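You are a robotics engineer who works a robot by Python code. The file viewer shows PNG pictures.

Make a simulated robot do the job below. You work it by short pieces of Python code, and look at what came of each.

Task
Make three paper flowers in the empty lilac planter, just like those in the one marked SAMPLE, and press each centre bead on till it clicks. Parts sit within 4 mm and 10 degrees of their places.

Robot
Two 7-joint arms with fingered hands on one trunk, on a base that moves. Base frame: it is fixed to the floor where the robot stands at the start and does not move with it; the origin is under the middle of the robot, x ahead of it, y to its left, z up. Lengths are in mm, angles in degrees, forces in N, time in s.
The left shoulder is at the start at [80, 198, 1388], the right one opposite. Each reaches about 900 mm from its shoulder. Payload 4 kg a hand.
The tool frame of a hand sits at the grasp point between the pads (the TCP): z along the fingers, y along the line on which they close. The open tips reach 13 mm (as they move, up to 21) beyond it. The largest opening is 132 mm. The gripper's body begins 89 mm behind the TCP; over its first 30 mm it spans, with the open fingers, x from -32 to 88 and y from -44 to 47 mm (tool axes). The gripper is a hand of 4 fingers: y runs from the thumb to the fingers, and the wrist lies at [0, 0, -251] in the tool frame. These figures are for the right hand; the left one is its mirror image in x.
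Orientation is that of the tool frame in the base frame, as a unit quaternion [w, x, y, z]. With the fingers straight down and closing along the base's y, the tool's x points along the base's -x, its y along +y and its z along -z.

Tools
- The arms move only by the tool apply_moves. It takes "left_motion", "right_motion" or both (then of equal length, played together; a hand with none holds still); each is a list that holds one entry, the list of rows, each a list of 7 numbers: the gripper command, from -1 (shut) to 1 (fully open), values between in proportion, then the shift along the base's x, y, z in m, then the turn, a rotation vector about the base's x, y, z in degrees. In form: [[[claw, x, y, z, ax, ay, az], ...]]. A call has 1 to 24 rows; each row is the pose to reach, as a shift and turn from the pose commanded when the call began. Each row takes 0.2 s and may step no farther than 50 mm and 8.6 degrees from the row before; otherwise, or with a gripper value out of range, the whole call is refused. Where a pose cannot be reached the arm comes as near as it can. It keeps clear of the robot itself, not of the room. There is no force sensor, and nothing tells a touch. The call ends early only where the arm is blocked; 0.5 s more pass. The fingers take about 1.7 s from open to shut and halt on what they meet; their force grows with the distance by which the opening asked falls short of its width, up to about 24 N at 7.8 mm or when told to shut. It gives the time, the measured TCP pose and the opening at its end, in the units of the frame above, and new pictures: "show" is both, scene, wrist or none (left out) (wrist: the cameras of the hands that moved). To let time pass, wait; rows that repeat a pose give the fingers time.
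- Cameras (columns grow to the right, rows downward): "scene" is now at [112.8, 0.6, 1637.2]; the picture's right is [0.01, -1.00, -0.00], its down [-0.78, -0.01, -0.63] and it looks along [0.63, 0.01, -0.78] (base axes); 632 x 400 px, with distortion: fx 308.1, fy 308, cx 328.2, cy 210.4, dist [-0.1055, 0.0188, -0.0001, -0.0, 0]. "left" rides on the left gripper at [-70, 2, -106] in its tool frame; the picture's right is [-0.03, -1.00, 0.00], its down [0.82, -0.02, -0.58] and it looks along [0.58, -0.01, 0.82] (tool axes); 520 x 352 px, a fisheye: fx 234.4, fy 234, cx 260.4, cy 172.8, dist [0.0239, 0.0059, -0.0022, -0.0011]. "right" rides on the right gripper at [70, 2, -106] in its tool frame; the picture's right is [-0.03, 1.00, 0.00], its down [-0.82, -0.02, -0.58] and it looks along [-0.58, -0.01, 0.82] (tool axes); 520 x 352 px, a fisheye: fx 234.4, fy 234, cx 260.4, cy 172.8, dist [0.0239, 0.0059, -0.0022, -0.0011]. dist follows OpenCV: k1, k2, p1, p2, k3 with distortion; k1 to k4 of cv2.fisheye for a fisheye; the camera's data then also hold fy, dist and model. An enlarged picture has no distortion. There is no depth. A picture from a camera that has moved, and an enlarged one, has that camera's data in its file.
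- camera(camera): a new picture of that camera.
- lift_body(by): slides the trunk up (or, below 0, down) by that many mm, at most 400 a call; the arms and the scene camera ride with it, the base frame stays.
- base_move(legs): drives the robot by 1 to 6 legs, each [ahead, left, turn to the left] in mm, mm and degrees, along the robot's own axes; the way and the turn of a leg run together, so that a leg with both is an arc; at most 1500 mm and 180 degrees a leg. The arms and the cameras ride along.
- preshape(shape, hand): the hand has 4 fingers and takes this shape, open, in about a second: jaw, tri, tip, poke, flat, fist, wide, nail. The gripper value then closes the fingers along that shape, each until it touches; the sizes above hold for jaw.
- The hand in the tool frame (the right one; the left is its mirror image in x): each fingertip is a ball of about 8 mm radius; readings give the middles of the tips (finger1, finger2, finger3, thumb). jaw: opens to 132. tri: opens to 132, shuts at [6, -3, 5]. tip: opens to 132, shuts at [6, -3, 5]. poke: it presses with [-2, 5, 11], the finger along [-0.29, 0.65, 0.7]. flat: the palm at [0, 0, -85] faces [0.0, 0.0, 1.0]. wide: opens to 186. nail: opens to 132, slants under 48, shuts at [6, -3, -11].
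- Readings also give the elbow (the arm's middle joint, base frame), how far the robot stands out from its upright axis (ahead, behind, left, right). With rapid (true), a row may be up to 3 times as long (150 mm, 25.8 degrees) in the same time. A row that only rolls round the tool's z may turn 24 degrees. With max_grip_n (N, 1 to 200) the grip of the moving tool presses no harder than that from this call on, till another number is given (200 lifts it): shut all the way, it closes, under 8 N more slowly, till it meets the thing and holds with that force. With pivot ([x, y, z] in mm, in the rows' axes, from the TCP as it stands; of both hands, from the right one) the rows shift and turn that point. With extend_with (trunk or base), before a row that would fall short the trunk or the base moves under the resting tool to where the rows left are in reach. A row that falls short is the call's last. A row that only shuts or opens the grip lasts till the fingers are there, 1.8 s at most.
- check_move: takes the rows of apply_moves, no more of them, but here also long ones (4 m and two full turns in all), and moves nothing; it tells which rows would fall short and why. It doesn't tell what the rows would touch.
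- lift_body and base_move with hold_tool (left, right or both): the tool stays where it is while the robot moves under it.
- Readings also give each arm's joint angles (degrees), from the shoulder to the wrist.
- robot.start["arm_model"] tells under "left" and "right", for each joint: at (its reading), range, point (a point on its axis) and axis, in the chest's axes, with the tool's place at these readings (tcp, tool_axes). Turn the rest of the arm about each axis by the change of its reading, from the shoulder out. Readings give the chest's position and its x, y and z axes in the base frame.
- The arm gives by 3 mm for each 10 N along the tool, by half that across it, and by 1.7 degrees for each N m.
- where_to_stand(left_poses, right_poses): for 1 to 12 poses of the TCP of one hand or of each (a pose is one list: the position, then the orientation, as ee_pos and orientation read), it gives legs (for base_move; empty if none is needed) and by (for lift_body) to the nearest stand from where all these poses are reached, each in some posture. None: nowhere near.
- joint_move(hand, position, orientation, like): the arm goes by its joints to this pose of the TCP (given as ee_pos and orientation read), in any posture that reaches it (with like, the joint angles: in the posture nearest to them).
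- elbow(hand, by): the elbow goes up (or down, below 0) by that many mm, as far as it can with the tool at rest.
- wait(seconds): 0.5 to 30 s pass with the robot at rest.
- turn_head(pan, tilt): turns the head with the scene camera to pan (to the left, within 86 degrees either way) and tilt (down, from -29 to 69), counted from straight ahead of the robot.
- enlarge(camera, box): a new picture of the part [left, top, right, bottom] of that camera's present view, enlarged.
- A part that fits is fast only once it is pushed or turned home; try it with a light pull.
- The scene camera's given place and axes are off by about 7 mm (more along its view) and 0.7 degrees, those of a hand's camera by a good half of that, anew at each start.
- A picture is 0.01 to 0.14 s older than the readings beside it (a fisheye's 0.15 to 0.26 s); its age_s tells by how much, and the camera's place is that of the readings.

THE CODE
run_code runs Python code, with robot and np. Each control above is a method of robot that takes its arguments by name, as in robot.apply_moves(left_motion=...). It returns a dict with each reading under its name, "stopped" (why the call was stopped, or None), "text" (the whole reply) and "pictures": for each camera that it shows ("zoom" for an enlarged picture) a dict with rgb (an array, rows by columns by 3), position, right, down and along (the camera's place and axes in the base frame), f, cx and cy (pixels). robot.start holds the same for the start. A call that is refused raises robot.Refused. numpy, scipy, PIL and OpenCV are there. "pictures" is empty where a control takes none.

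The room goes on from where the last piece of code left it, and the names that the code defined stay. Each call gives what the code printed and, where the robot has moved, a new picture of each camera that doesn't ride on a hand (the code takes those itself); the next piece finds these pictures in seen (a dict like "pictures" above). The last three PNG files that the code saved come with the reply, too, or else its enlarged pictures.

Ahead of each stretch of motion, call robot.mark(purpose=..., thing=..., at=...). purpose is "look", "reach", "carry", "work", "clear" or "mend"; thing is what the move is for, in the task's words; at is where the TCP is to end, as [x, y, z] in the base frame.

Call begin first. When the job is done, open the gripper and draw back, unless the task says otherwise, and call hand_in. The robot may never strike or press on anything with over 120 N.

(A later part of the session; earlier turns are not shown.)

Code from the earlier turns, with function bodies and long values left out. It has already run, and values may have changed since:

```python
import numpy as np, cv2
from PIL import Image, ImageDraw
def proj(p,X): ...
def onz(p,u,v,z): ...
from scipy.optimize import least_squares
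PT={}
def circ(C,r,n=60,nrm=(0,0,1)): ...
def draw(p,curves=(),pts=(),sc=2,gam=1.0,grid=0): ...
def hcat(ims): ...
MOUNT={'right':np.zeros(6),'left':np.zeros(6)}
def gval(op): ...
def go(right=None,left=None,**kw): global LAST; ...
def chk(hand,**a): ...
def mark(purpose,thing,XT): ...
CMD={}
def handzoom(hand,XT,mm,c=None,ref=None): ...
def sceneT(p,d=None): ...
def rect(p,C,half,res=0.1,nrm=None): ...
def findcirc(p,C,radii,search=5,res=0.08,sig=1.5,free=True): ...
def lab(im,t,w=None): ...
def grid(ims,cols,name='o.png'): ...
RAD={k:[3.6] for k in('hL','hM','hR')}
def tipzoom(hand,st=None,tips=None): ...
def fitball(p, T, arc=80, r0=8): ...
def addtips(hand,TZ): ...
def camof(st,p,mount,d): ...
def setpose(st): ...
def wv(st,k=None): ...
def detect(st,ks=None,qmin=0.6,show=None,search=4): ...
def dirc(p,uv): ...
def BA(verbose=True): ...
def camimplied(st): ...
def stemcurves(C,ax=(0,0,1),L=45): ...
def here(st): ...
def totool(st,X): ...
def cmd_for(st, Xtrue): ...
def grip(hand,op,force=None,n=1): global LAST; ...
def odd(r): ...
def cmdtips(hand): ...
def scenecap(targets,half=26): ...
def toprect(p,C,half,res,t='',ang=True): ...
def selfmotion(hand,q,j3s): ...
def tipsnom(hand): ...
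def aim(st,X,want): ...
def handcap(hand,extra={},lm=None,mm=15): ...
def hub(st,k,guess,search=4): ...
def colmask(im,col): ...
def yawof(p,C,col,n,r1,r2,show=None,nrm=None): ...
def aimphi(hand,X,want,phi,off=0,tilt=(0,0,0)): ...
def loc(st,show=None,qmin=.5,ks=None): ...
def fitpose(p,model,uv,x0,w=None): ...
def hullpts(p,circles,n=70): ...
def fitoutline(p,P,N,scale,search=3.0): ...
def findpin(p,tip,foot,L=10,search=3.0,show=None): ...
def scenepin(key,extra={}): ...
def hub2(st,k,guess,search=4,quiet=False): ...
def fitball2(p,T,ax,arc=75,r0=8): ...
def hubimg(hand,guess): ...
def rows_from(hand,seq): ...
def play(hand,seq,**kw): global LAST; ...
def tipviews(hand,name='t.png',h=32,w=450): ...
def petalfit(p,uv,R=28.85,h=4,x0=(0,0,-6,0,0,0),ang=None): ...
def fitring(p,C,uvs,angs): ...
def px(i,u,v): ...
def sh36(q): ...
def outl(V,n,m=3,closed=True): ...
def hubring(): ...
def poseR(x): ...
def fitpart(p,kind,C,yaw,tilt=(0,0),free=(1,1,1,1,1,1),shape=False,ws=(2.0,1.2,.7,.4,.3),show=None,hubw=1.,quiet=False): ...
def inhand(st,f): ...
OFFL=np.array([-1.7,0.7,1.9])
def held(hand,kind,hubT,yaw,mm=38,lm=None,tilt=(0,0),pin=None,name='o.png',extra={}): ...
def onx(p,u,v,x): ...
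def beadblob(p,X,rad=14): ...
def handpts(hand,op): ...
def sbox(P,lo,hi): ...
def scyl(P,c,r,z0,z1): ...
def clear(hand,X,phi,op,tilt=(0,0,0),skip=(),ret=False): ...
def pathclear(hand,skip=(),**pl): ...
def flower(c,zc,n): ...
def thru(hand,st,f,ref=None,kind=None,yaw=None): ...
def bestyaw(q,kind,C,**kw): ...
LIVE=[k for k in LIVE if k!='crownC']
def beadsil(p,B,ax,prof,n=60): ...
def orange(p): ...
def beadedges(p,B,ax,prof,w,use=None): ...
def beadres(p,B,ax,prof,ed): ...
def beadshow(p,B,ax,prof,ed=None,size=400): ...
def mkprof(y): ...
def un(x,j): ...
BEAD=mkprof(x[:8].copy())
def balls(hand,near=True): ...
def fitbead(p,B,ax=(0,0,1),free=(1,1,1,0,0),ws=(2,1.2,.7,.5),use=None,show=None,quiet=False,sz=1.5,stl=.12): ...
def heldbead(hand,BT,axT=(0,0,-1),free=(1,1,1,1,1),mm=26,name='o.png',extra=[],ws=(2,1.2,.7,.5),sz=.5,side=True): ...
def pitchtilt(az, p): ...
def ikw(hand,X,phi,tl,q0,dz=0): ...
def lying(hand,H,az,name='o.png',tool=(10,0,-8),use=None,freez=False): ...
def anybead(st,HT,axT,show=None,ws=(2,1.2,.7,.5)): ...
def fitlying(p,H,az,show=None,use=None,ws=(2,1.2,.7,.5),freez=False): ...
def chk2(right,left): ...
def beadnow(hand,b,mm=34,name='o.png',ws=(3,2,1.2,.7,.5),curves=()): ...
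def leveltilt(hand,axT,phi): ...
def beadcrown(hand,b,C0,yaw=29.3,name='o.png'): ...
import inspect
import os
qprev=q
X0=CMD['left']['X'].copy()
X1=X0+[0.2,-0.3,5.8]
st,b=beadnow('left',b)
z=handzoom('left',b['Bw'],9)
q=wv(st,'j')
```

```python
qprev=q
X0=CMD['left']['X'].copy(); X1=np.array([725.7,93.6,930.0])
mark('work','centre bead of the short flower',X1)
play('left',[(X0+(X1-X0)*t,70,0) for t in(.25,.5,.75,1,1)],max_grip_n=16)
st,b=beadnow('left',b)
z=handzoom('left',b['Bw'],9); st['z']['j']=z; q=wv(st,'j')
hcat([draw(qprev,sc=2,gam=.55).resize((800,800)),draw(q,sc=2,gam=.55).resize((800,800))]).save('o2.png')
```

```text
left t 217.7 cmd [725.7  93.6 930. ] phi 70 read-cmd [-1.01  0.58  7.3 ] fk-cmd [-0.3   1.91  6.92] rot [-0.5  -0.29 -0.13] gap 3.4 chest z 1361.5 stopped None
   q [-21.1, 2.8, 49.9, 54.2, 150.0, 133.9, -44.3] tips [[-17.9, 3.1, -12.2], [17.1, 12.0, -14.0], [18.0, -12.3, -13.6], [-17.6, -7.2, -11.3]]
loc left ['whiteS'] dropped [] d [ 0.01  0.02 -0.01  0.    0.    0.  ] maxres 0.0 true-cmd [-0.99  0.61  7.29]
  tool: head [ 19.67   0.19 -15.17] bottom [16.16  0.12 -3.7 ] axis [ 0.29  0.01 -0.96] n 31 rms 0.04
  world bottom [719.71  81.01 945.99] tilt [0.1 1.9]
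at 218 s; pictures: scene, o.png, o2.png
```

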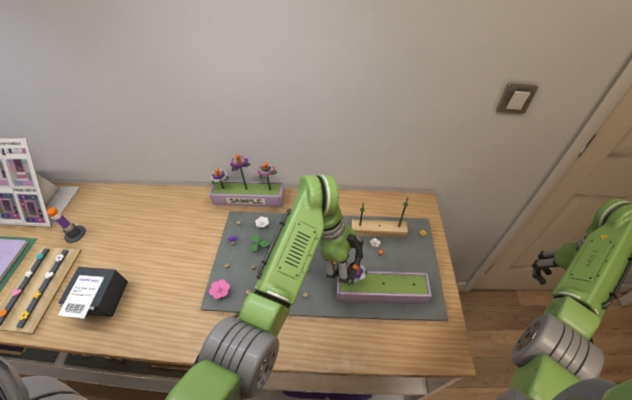

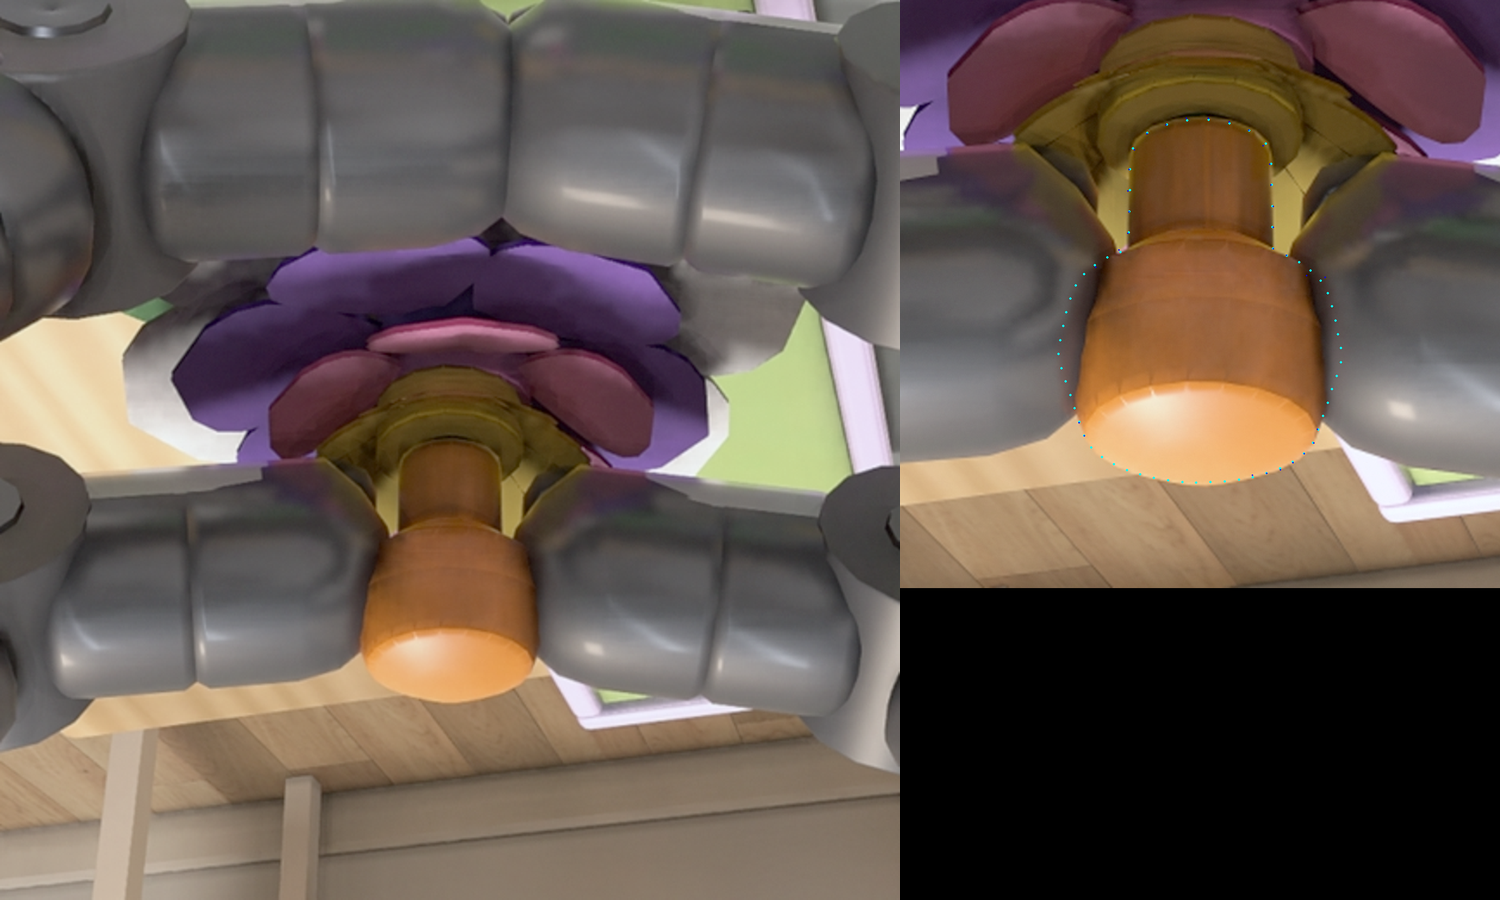

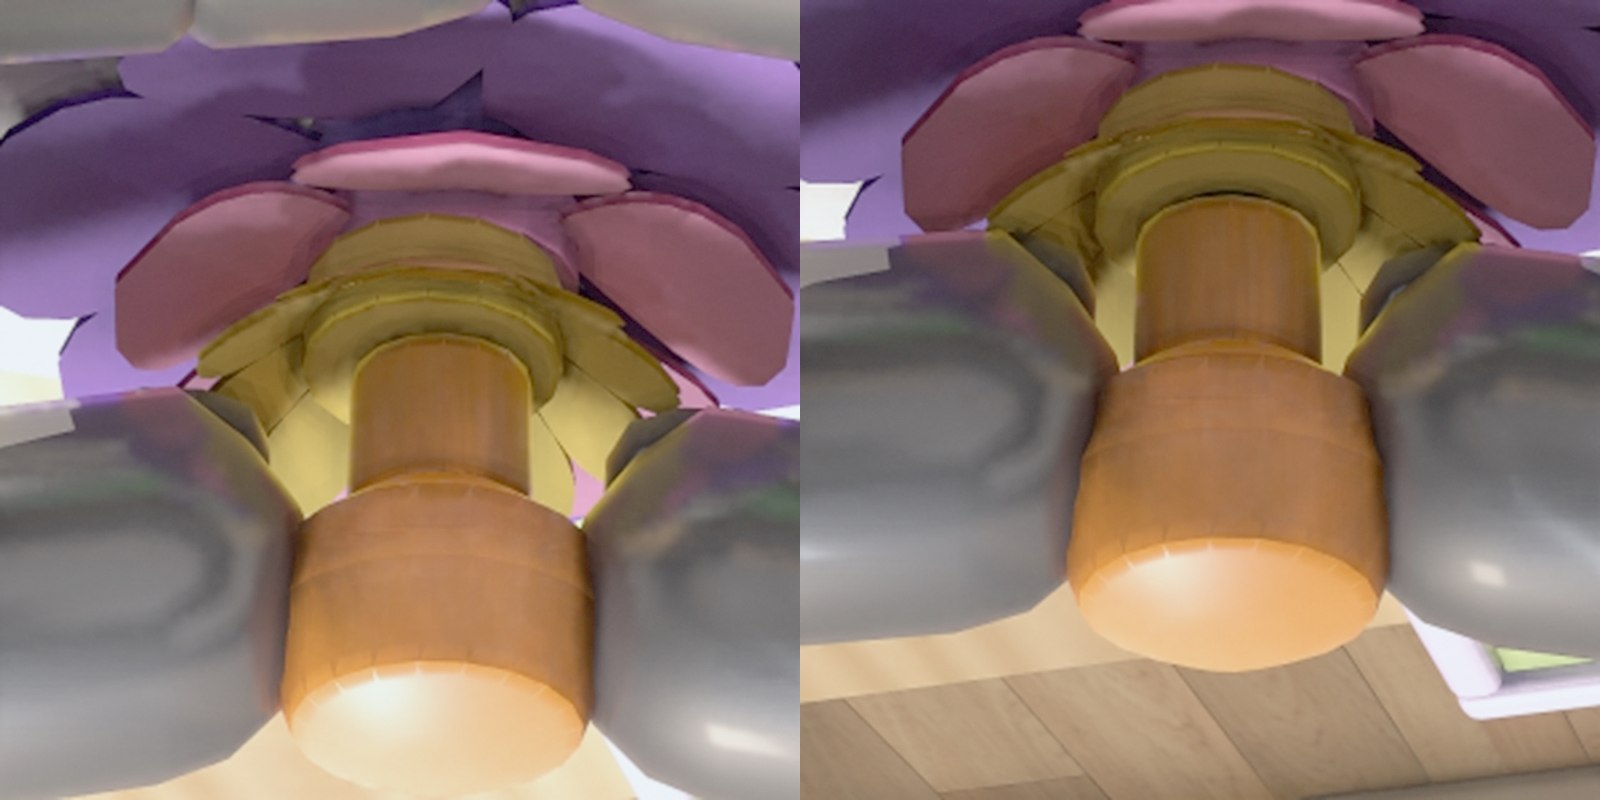

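```python
X0=CMD['left']['X'].copy(); Xn=np.array([725.9,93.4,937.2]); Xu=Xn+[0,0,12]
mark('clear','centre bead of the short flower',Xu)
play('left',[(X0+(Xn-X0)*.55,70,0),(Xn,70,0),(Xn,70,22),(Xn+[0,0,4],70,22),(Xn+[0,0,9],70,22),(Xu,70,22),(Xu,70,22)],max_grip_n=8)
st=handcap('left',{'big':(12,0,8,34)},lm=LIVE); P,R=here(st)
Bw=np.array([719.6,80.6,945.4]); st['z']['bead']=handzoom('left',Bw+[0,0,9],16); st['z']['j']=handzoom('left',Bw,9)
sh=[]; b2_=anybead(st,R.T@(Bw+[0,0,12]-P),R.T@[0,0,1.],sh,ws=(1.5,1,.7,.5)); print('bottom',P+R@b2_['B'],np.degrees((R@b2_['ax'])[:2]))
fC=fitpart(wv(st,'big'),'C',np.r_[Bw[:2],944.8],29.3,free=(1,1,1,0,0,0),hubw=.3,show=sh,ws=(1,.7,.4,.3))
hcat([draw(wv(st,'j'),sc=2,gam=.55).resize((640,640))]+sh).save('o2.png')
```

```text
left t 219.7 cmd [725.9  93.4 949.2] phi 70 read-cmd [-1.98  0.24  1.7 ] fk-cmd [-2.38 -0.4   1.75] rot [ 0.08 -0.22 -0.07] gap 22.3 chest z 1361.9 stopped None
   q [-21.3, 2.2, 52.4, 54.1, 147.5, 137.2, -45.8] tips [[-18.0, 19.1, -10.0], [18.0, 18.0, -11.2], [17.8, -19.6, -10.0], [-18.1, -18.8, -11.2]]
loc left ['whiteS'] dropped [] d [-0.56  2.03 -1.43  0.05  0.05  0.02] maxres 0.01 true-cmd [-2.54  2.27  0.27]
  tool: head [19.73 -4.27 -2.58] bottom [17.65 -4.31  9.24] axis [ 0.17  0.   -0.98] n 6 rms 0.07
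bottom [720.67  75.72 946.28] [2.68 7.97]
C hub [719.54  79.57 943.72] tilt [0. 0.] yaw 29.3 q 0.64
at 220 s; pictures: scene, o2.png
```

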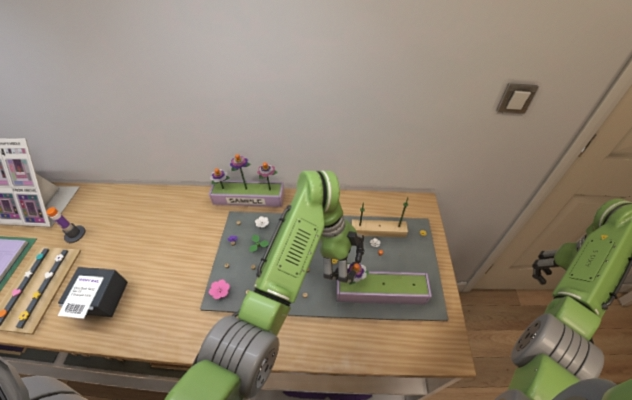

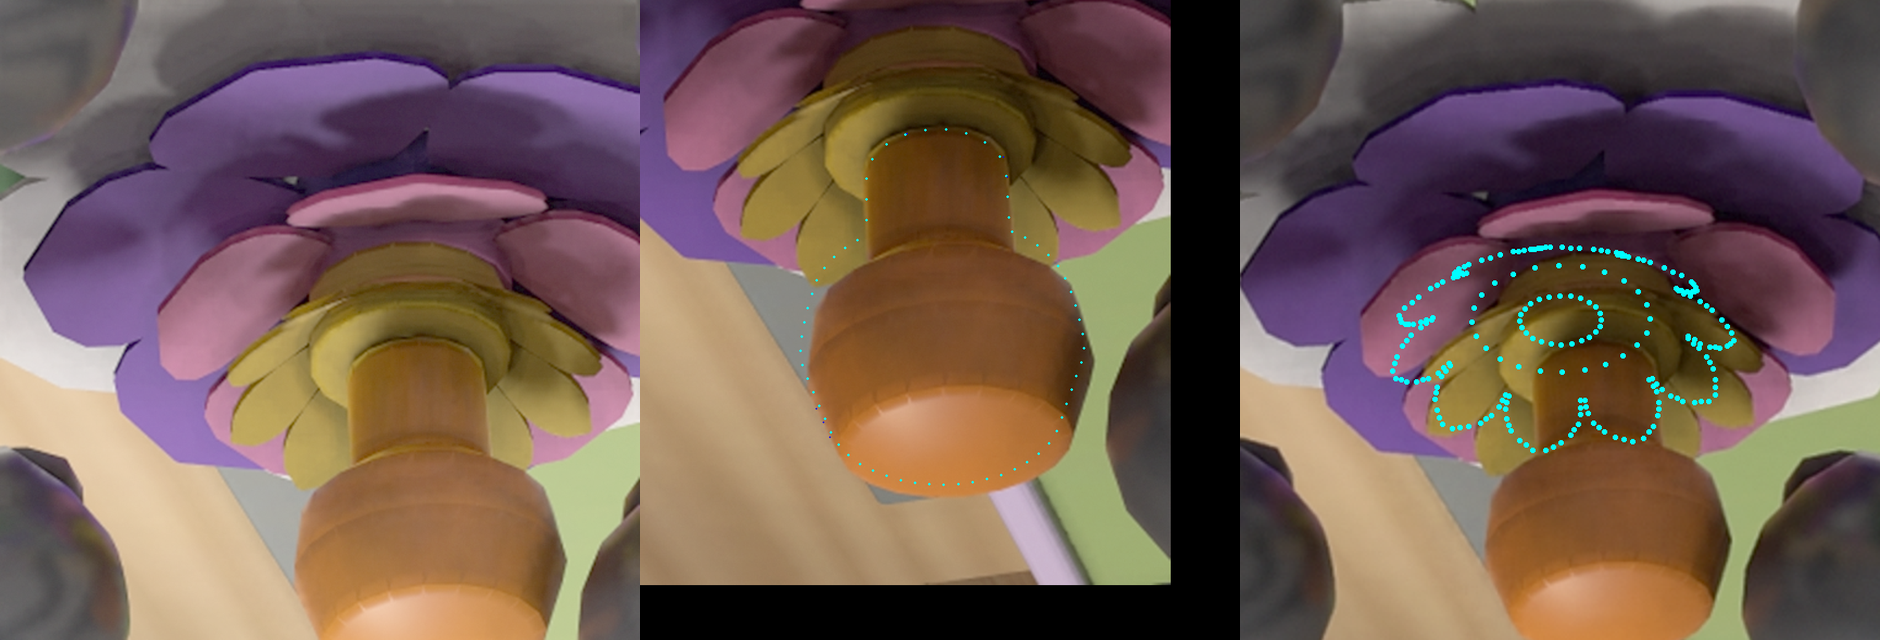

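```python
st=handcap('left',{'big':(16,-3,8,34)},lm=LIVE); P,R=here(st)
Bw=np.array([721.,76.5,945.4]); st['z']['bead']=handzoom('left',Bw+[0,0,9],18); st['z']['j']=handzoom('left',Bw,14)
sh=[]; b2_=anybead(st,R.T@(Bw+[0,0,12]-P),R.T@[0,0,1.],sh,ws=(2,1.5,1,.7,.5)); print('bottom',P+R@b2_['B'],np.degrees((R@b2_['ax'])[:2]))
fC=fitpart(wv(st,'big'),'C',np.r_[Bw[:2],944.8],29.3,free=(1,1,1,1,1,0),hubw=.3,show=sh,ws=(1.5,1,.7,.4,.3))
fS=fitpart(wv(st,'big'),'S',np.r_[Bw[:2],940.3],70.2,free=(1,1,1,1,1,0),hubw=0,show=sh,ws=(1.5,1,.7,.4,.3))
hcat(sh).save('o2.png')
Image.fromarray(st['ref']['rgb']).resize((1300,880),Image.LANCZOS).save('o.png')
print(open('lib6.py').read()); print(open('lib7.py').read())
```

```text
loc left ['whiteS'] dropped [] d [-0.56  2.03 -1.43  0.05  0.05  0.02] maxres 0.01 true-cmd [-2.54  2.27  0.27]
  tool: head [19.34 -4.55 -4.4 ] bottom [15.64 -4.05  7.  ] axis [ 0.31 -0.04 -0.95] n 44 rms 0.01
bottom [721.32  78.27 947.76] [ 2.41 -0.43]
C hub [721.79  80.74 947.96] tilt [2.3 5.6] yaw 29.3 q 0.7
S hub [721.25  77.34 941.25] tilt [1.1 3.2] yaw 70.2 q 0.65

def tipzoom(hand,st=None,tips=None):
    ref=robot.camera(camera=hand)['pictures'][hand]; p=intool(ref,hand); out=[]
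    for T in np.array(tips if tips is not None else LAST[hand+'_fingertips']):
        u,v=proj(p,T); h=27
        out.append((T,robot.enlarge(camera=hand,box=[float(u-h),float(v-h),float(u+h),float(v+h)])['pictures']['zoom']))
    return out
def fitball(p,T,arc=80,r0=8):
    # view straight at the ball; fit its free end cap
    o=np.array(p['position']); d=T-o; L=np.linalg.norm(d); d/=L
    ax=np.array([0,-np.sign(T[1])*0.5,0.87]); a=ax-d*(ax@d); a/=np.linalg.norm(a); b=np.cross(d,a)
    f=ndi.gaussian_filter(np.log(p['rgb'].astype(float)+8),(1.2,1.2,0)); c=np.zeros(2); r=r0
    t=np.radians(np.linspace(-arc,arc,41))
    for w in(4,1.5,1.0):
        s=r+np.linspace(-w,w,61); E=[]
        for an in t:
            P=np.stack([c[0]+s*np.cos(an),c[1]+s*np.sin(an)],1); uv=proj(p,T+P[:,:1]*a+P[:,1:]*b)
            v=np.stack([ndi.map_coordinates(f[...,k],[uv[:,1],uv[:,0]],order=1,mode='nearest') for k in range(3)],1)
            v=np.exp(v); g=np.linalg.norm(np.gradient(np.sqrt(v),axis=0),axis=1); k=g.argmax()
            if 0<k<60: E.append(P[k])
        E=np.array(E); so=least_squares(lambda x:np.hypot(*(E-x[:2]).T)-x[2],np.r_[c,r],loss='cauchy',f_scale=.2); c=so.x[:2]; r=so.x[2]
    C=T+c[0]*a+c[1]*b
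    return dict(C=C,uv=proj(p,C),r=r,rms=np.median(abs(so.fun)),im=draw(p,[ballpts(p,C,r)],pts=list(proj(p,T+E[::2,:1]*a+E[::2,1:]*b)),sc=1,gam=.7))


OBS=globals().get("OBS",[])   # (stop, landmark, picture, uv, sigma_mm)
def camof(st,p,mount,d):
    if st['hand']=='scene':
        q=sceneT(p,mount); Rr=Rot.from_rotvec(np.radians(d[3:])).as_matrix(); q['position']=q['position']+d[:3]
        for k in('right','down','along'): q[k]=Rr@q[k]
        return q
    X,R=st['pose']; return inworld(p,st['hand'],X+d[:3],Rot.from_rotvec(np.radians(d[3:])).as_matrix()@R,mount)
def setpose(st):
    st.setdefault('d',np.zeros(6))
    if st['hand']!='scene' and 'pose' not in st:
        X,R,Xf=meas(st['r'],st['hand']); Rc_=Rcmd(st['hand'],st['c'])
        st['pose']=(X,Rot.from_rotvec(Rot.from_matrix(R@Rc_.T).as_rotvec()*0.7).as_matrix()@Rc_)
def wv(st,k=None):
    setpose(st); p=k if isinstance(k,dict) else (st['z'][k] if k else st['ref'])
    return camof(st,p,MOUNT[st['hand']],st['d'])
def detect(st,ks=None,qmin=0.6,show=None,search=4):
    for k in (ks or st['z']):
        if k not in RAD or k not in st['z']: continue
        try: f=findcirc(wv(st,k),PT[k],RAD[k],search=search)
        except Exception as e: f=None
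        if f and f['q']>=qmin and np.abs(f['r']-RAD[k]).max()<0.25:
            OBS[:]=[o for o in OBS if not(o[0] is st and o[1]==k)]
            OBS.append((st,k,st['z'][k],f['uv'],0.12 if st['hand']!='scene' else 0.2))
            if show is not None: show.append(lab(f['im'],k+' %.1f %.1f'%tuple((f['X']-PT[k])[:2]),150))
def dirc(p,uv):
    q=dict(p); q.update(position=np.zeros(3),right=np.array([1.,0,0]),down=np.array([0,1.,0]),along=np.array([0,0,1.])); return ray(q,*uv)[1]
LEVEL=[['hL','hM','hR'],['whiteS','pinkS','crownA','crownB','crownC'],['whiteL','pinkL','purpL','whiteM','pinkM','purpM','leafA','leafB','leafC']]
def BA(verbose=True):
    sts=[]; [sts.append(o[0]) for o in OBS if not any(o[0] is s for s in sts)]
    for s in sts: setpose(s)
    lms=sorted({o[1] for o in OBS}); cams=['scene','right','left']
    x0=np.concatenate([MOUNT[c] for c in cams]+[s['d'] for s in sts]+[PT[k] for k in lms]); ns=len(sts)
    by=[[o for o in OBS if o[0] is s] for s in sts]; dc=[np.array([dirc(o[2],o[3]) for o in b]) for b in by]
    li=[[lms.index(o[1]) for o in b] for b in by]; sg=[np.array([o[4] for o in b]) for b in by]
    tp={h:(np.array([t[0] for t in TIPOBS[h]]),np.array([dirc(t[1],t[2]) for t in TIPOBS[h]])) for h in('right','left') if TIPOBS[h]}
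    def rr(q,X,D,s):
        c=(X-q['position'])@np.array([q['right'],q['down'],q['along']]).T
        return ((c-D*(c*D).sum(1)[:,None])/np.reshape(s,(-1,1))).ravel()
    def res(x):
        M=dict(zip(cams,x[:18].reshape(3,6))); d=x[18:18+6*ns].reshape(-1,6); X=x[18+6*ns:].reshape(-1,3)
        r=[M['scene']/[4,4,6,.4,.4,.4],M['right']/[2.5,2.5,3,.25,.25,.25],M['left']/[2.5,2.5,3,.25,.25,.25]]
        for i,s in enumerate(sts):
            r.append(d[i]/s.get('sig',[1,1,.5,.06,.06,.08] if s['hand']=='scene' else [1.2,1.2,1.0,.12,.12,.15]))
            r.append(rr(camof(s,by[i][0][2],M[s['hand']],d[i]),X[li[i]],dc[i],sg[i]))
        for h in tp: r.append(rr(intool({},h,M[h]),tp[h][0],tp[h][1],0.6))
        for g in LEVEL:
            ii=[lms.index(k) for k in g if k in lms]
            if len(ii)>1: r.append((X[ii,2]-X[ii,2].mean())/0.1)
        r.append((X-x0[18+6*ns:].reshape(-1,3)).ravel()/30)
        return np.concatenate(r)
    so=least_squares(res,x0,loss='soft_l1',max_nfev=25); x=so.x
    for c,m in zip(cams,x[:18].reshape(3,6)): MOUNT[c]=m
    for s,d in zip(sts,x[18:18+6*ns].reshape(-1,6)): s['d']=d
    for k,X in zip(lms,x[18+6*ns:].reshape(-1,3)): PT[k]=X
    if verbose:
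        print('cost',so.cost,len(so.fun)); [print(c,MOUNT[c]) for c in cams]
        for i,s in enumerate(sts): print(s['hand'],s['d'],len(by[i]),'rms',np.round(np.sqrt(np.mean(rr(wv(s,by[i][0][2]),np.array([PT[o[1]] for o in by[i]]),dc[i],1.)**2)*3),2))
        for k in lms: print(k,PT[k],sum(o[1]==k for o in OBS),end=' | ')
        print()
at 220 s; pictures: o2.png, o.png
```

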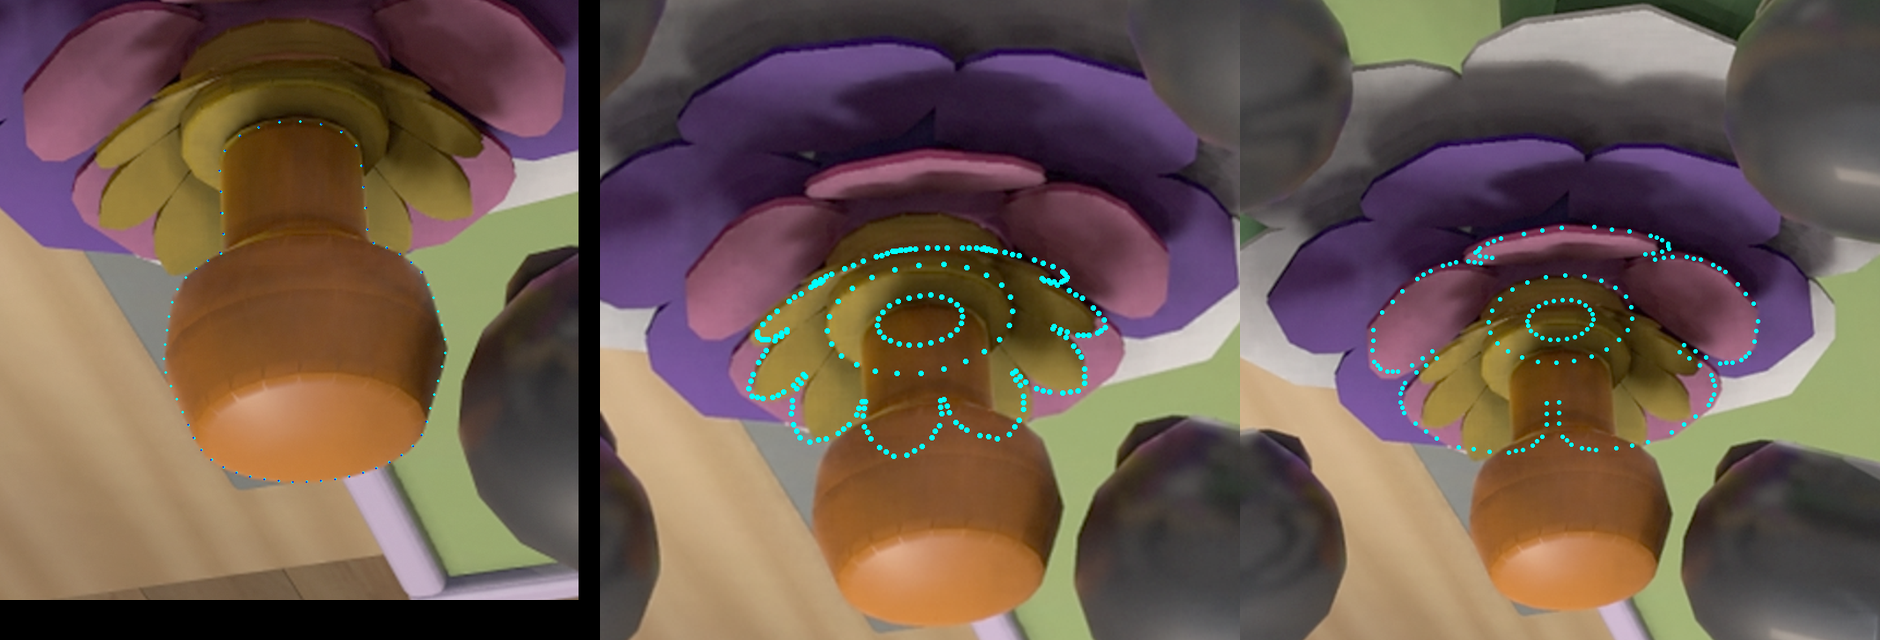

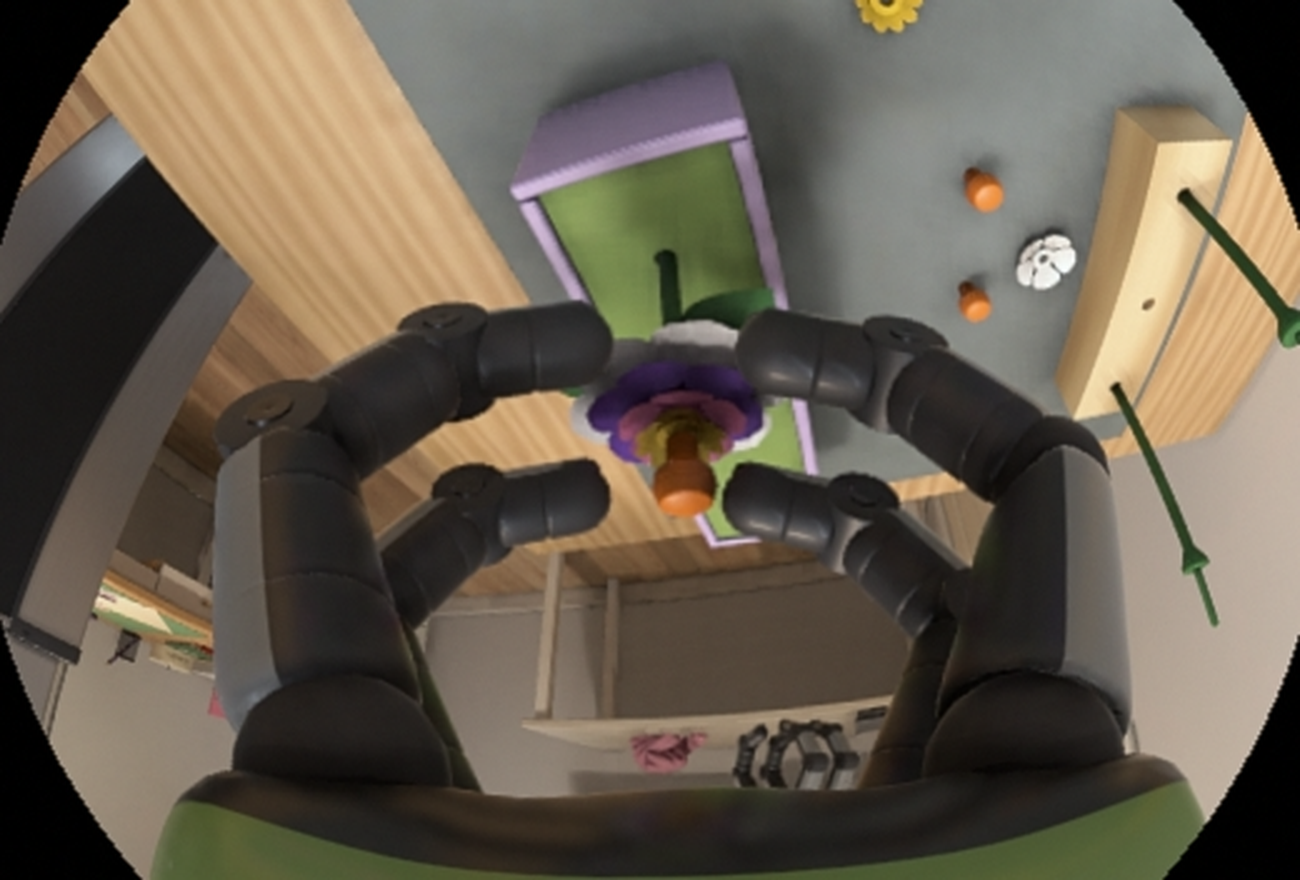

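```python
ss=scenecap({'fl':np.array([720,79,945.]),'hL':PT['hL'],**{k:PT[k] for k in ['hM','hR','whiteS','crownB','pinkL','whiteM']}},22); ss=loc(ss,ks=['hM','hR','whiteS','crownB','pinkL','whiteM'])
p=wv(ss,'fl'); B0=np.array([719.6,80.3,945.3])
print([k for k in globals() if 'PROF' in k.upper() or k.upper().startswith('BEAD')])
cv=[circ(B0+[0,0,12.3],7.4),circ(B0+[0,0,16],6.2),circ(B0,3.92)]
hcat([draw(p,cv,sc=2,gam=.7).resize((900,900)),draw(wv(ss,'hL'),[circ(PT['hL'],3.42)],sc=2,gam=.7).resize((900,900))]).save('o2.png')
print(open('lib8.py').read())
```

```text
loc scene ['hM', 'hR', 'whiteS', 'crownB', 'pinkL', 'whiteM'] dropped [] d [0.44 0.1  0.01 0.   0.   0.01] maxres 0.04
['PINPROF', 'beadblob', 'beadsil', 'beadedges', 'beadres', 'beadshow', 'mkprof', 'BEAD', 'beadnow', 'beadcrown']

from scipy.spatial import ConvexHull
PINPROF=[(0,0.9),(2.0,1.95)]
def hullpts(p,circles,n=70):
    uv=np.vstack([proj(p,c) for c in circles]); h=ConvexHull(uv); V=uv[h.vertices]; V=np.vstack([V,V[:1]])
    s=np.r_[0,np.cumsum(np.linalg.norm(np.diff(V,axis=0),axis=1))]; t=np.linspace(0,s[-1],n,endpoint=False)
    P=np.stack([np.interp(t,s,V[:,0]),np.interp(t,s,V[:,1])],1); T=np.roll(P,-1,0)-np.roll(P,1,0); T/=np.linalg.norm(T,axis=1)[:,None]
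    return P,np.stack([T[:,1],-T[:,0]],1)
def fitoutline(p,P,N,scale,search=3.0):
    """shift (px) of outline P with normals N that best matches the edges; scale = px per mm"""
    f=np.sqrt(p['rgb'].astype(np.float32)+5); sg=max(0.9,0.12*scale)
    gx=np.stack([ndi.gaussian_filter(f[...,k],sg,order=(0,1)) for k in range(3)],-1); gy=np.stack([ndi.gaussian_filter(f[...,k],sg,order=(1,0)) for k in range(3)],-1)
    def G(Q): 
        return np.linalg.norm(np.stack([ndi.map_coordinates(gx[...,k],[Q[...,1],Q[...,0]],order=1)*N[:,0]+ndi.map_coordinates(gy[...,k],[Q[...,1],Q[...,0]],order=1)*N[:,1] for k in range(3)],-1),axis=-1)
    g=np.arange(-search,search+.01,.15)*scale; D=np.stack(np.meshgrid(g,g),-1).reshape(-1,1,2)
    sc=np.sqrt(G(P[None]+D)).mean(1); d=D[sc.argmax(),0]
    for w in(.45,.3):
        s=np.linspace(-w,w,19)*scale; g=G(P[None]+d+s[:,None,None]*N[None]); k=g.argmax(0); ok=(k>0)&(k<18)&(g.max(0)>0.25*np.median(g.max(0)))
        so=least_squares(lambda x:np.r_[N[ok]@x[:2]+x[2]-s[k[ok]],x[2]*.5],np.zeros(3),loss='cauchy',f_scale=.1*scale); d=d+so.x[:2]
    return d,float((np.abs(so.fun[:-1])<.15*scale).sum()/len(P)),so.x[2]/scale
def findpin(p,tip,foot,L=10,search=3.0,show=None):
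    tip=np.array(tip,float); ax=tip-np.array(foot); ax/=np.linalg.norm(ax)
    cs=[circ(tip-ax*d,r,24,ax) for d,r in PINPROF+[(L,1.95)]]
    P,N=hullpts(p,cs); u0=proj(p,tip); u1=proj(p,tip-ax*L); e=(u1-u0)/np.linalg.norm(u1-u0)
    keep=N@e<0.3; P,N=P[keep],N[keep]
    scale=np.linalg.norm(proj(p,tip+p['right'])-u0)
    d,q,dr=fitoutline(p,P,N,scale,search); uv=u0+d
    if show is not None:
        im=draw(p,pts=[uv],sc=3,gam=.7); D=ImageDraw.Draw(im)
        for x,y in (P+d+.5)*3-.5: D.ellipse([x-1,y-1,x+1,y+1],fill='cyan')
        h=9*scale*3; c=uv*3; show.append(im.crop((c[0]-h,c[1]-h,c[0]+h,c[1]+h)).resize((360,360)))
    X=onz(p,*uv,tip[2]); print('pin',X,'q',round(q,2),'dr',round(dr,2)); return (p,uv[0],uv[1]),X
at 220 s; pictures: o2.png
```

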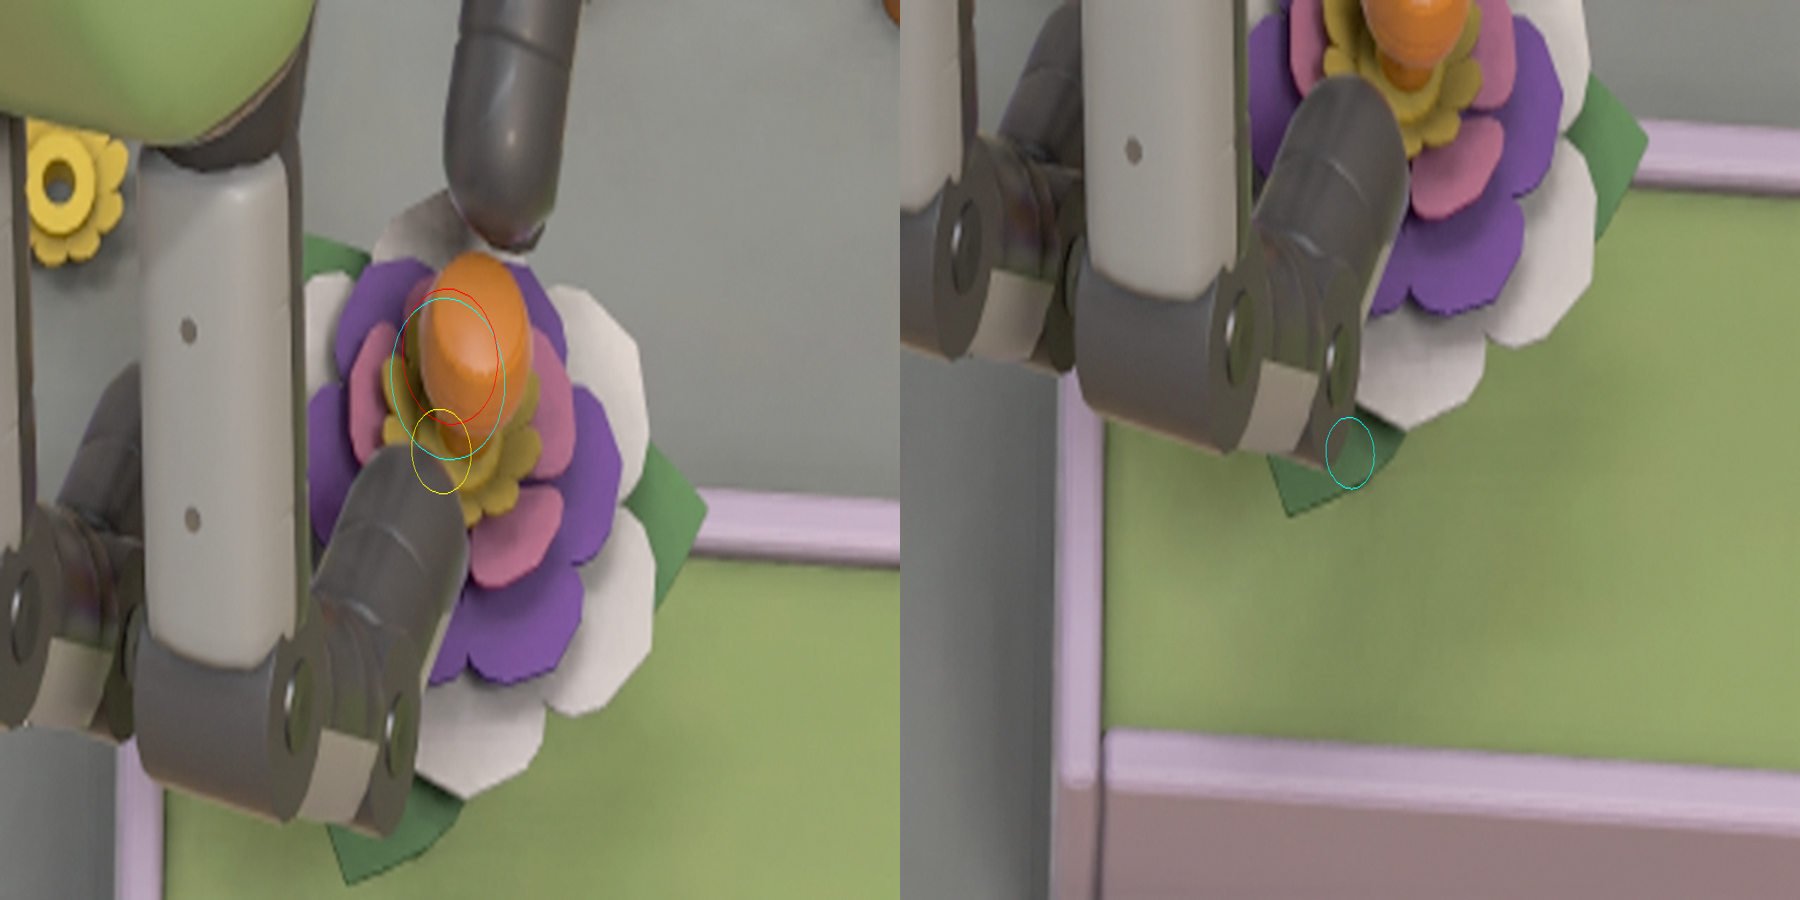

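```python
print(BEAD)
import types
def beadray(p,B0,ax=(0,0,1),ws=(3,2,1.2,.7,.5),show=None):
    B=np.array(B0,float)
    for w in ws:
        ed=beadedges(p,B,ax,BEAD,w); k=ed[2]==0; ed=(ed[0][k],ed[1][k],ed[2][k],ed[3]); B1=B.copy()
        so=least_squares(lambda x:beadres(p,B1+x[0]*p['right']+x[1]*p['down'],ax,BEAD,ed),np.zeros(2),loss='cauchy',f_scale=.2); B=B1+so.x[0]*p['right']+so.x[1]*p['down']
    if show is not None: show.append(beadshow(p,B,ax,BEAD,ed))
    H=B+np.array(ax)*12.; d=H-p['position']; return p['position'],d/np.linalg.norm(d),len(ed[0])
def tri(rays):
    A=sum(np.eye(3)-np.outer(r[1],r[1]) for r in rays); bb=sum((np.eye(3)-np.outer(r[1],r[1]))@r[0] for r in rays); X=np.linalg.solve(A,bb)
    return X,[round(float(np.linalg.norm(np.cross(X-r[0],r[1]))),2) for r in rays]
sh=[]; r1=beadray(p,[722,76.8,947],show=sh)
for nm,dd in(('loc',st['d'].copy()),('read',np.zeros(6))):
    d0=st['d'].copy(); st['d']=dd; P,R=here(st); q=wv(st,'bead'); Hh=P+R@b2_['H']; r2=(q['position'],(Hh-q['position'])/np.linalg.norm(Hh-q['position'])); print(nm,'hand only',Hh,'tri',tri([r1,r2])); st['d']=d0
st['z']['foot']=handzoom('left',PT['hL']+[0,0,10],22); q=wv(st,'foot')
sh.append(draw(q,[circ(PT['hL'],3.42),circ(PT['hL']+[0,0,20],3.0)],sc=2,gam=.7).resize((800,800)))
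st['z']['w']=handzoom('left',PT['whiteS'],50); q=wv(st,'w')
sh.append(draw(q,[circ(PT['whiteS'],5.72),circ(PT['b1']+[0,0,12.3],7.4),circ(PT['b2']+[0,0,12.3],7.4)],sc=2,gam=.7).resize((780,780)))
hcat(sh).save('o2.png')
```

```text
(np.float64(3.9224620941337065), 9, [(np.float64(6.902859298468093), np.float64(9.436115661265486)), (np.float64(7.1423381960705115), 10.5), (np.float64(7.42153260246554), 12.5), (np.float64(6.017794783533394), np.float64(16.66490185990063)), (3, np.float64(16.9))])
loc hand only [721.82  78.18 959.75] tri (array([721.72,  76.91, 959.17]), [0.28, 0.28])
read hand only [722.37  76.16 961.19] tri (array([721.81,  76.52, 960.84]), [0.75, 0.75])
at 220 s; pictures: o2.png
```

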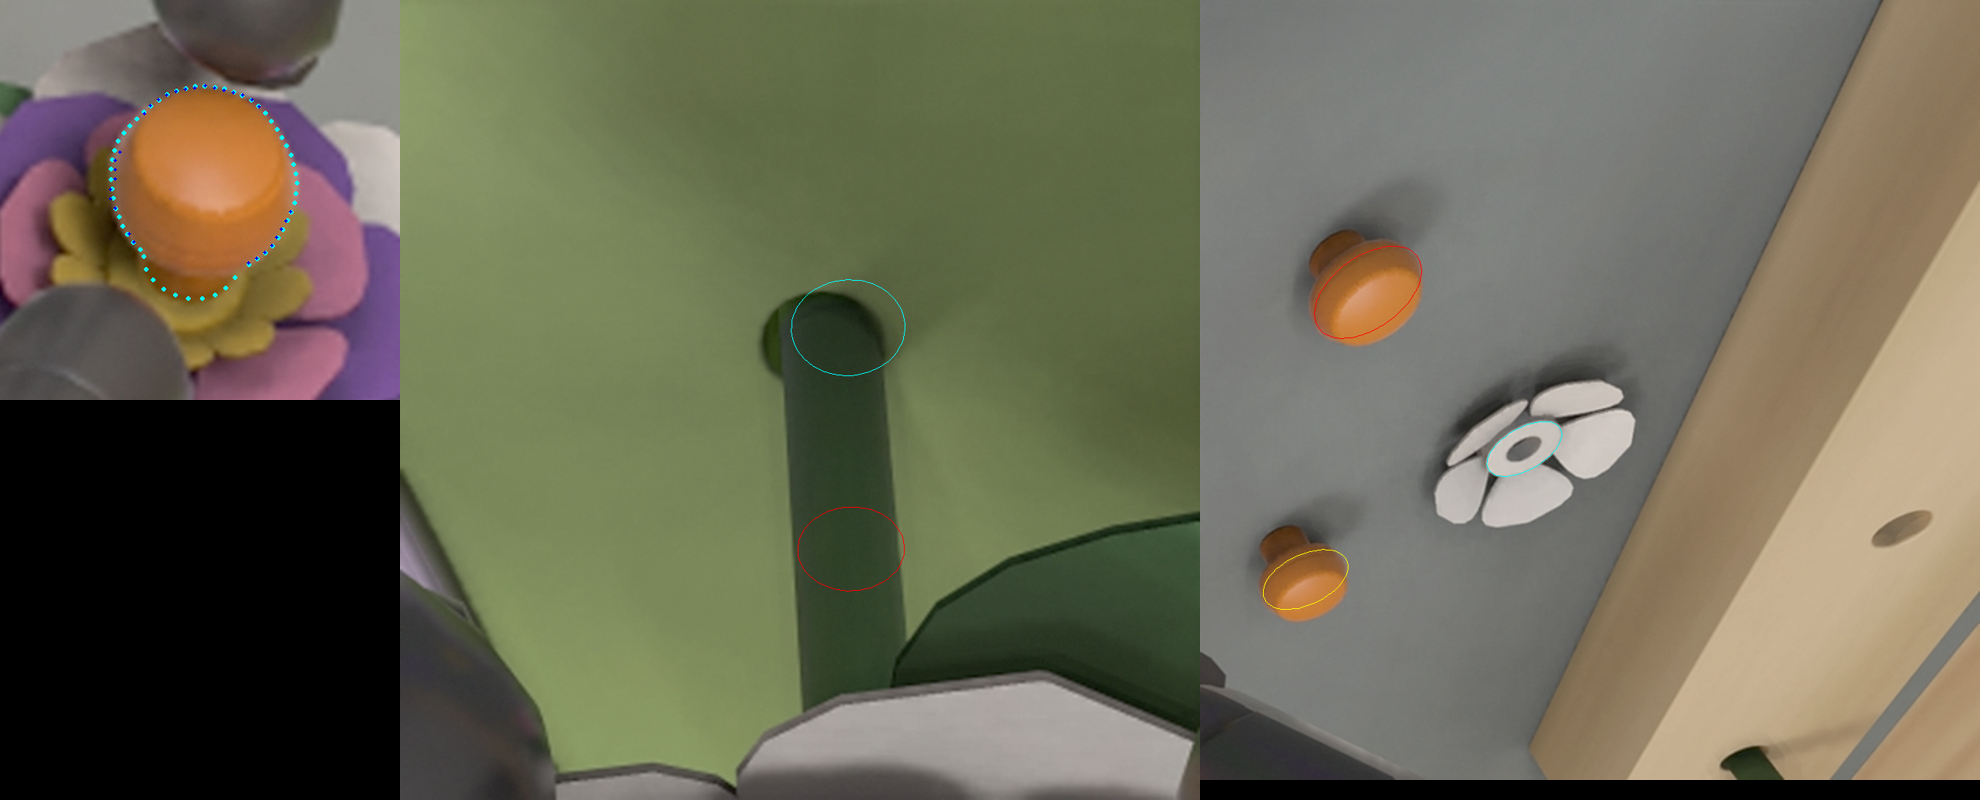

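```python
print(sorted(PT.keys())); print({k:PT[k] for k in('hL','hM','hR')})
def uvof(p,r): return proj(p,r[0]+r[1]*150)
obs=[]; sh=[]
f=findcirc(wv(st,'whiteS'),PT['whiteS'],RAD['whiteS'],search=4); obs.append((st['z']['whiteS'],f['uv'],PT['whiteS'],.12))
q=wv(st,'foot')
# hole outline by hand from the 800 px picture
sx=q['rgb'].shape[1]/800; sy=q['rgb'].shape[0]/800
pts=np.array([(363,343),(367,322),(382,303),(420,291),(455,298),(476,319),(369,366)],float)*[sx,sy]
W=np.array([onz(q,u,v,PT['hL'][2]) for u,v in pts]); so=least_squares(lambda x:np.hypot(*(W[:,:2]-x[:2]).T)-3.55,PT['hL'][:2]); print('hole seen',so.x,so.fun.round(2))
obs.append((st['z']['foot'],proj(q,np.r_[so.x,PT['hL'][2]]),PT['hL'],.2))
for k in('b1','b2'):
    st['z'][k]=handzoom('left',PT[k]+[0,0,9],15); q=wv(st,k); r=beadray(q,PT[k],show=sh); obs.append((st['z'][k],uvof(q,r),PT[k]+[0,0,12],.3))
def refine(st,obs):
    def res(d):
        o=[d/[2,2,2,.2,.2,.2]]
        for z,uv,X,s in obs:
            q=camof(st,z,MOUNT[st['hand']],d); c=(X-q['position'])@np.array([q['right'],q['down'],q['along']]).T; D=dirc(z,uv); o.append((c-D*(c@D))/s)
        return np.concatenate(o)
    so=least_squares(res,st['d']); st['d']=so.x; print('d',so.x.round(2),'res',np.abs(so.fun[6:].reshape(-1,3)).max(1).round(1))
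refine(st,obs); P,R=here(st); print('true-cmd',P-CMD['left']['X'])
q=wv(st,'bead'); Hh=P+R@b2_['H']; r2=(q['position'],(Hh-q['position'])/np.linalg.norm(Hh-q['position'])); print('hand only',Hh,'tri',tri([r1,r2]),'axis',np.degrees((R@b2_['ax'])[:2]))
```

```text
['S1', 'S2', 'S3', 'b1', 'b2', 'b3', 'colL', 'colM', 'colS', 'crownA', 'crownB', 'crownC', 'hL', 'hM', 'hR', 'leafA', 'leafB', 'leafC', 'matBR', 'matFR', 'pinkL', 'pinkM', 'pinkS', 'purpL', 'purpM', 'purpS', 'stemL', 'stemM', 'stemS', 'tipL', 'tipM', 'tipS', 'whiteL', 'whiteM', 'whiteS']
{'hL': array([719.9 ,  79.86, 877.03]), 'hM': array([719.11,  -0.04, 877.03]), 'hR': array([718.3 , -79.97, 877.04])}
hole seen [718.11  79.5 ] [-0.02 -0.01  0.03 -0.03  0.06  0.06  0.11]
d [ 0.66  0.94 -3.56 -0.03 -0.01 -0.11] res [0.4 0.3 0.7 0.4]
true-cmd [-1.33  1.19 -1.86]
hand only [722.99  77.11 957.64] tri (array([722.92,  76.64, 957.4 ]), [0.07, 0.07]) axis [ 2.34 -0.36]
at 220 s; pictures: 1531_zoom.png, 1533_zoom.png
```

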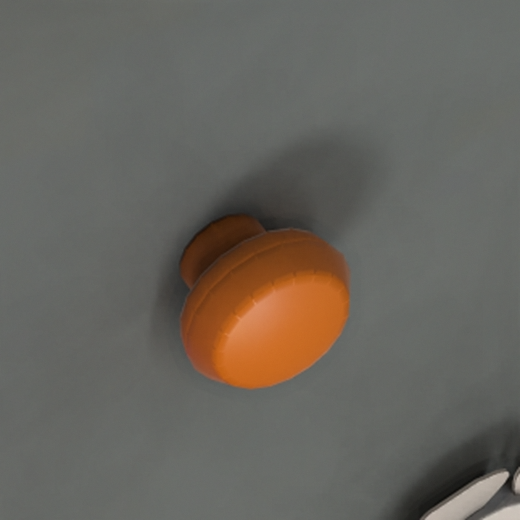

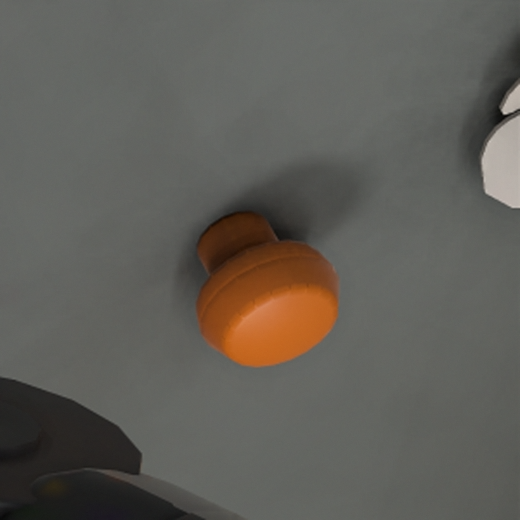

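```python
print(OFFL)
topnow=np.array([723.1,76.4,962.3]); topup=np.array([719.8,79.9,962.3])
for ph,pt in((70,0),(70,4),(90,0)):
    tl=np.array([-17.39,6.38,0])*pt/18.5
    Xh=aimphi('left',topnow+[0,0,3],(18,0,-3),ph,OFFL,tl); print(ph,pt,Xh)
    print(chk('left',wps=[CMD['left']['X']+[0,0,9],Xh],phi=ph,tilt=tl,op=0)[:400])
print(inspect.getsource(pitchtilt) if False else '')
```

```text
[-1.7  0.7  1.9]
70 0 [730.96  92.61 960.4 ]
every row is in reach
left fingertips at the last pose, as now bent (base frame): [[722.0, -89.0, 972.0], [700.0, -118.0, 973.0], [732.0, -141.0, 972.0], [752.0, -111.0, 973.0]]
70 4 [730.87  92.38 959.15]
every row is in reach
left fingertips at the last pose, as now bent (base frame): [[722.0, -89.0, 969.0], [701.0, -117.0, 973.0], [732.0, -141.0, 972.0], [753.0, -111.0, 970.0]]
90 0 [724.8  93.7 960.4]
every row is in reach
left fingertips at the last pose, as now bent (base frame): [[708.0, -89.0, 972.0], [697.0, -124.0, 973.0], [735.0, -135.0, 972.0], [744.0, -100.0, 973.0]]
at 220 s; pictures: scene
```

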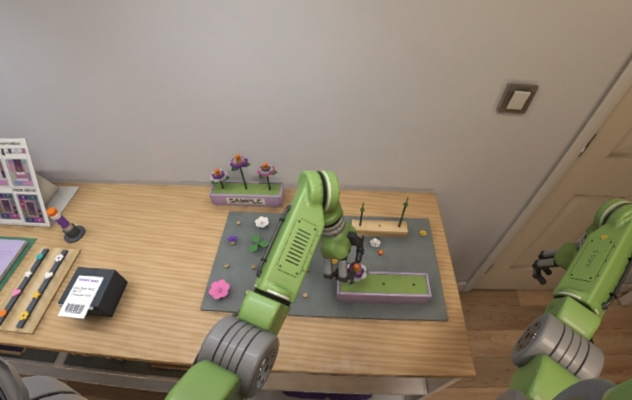

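```python
Xh=aimphi('left',topnow+[0,0,4],(18,0,-3),70,OFFL,(0,0,0))
mark('reach','centre bead of the short flower',Xh)
go(left=dict(wps=[CMD['left']['X']+[2,-0.5,8],Xh],phi=70,tilt=(0,0,0),op=0,opspan=(.6,1),step=4,rad=5),settle=3,max_grip_n=10)
st=handcap('left',{'big':(18,0,8,30)},lm=LIVE); P,R=here(st)
st['z']['bead']=handzoom('left',topnow-[0,0,7],18)
sh=[]; b2_=anybead(st,R.T@(topnow-[0,0,4.9]-P),R.T@[0,0,1.],sh,ws=(2,1.5,1,.7,.5)); print('head',P+R@b2_['H'],np.degrees((R@b2_['ax'])[:2]))
hcat([draw(wv(st,'big'),sc=2,gam=.6).resize((900,900))]+sh).save('o2.png')
```

```text
left t 221.8 cmd [730.96  92.61 961.4 ] phi 70 read-cmd [-1.05  1.22  0.8 ] fk-cmd [-1.64 -1.04  1.95] rot [-0.24  0.09 -0.11] gap 0.1 chest z 1361.9 stopped None
   q [-30.7, 4.2, 57.8, 47.5, 125.7, 140.7, -44.9] tips [[-17.7, 4.4, -10.8], [17.5, 6.2, -10.4], [18.2, -5.1, -10.0], [-18.5, -6.9, -11.9]]
loc left ['hR', 'crownA', 'whiteS'] dropped [] d [ 0.05 -0.71  0.43 -0.03  0.03 -0.01] maxres 0.02 true-cmd [-1.01  0.51  1.23]
  tool: head [17.75  0.71  5.22] bottom [17.71  1.24 17.21] axis [ 0.   -0.04 -1.  ] n 20 rms 0.04
head [723.17  76.68 957.48] [ 2.4  -0.82]
at 222 s; pictures: scene, o2.png
```

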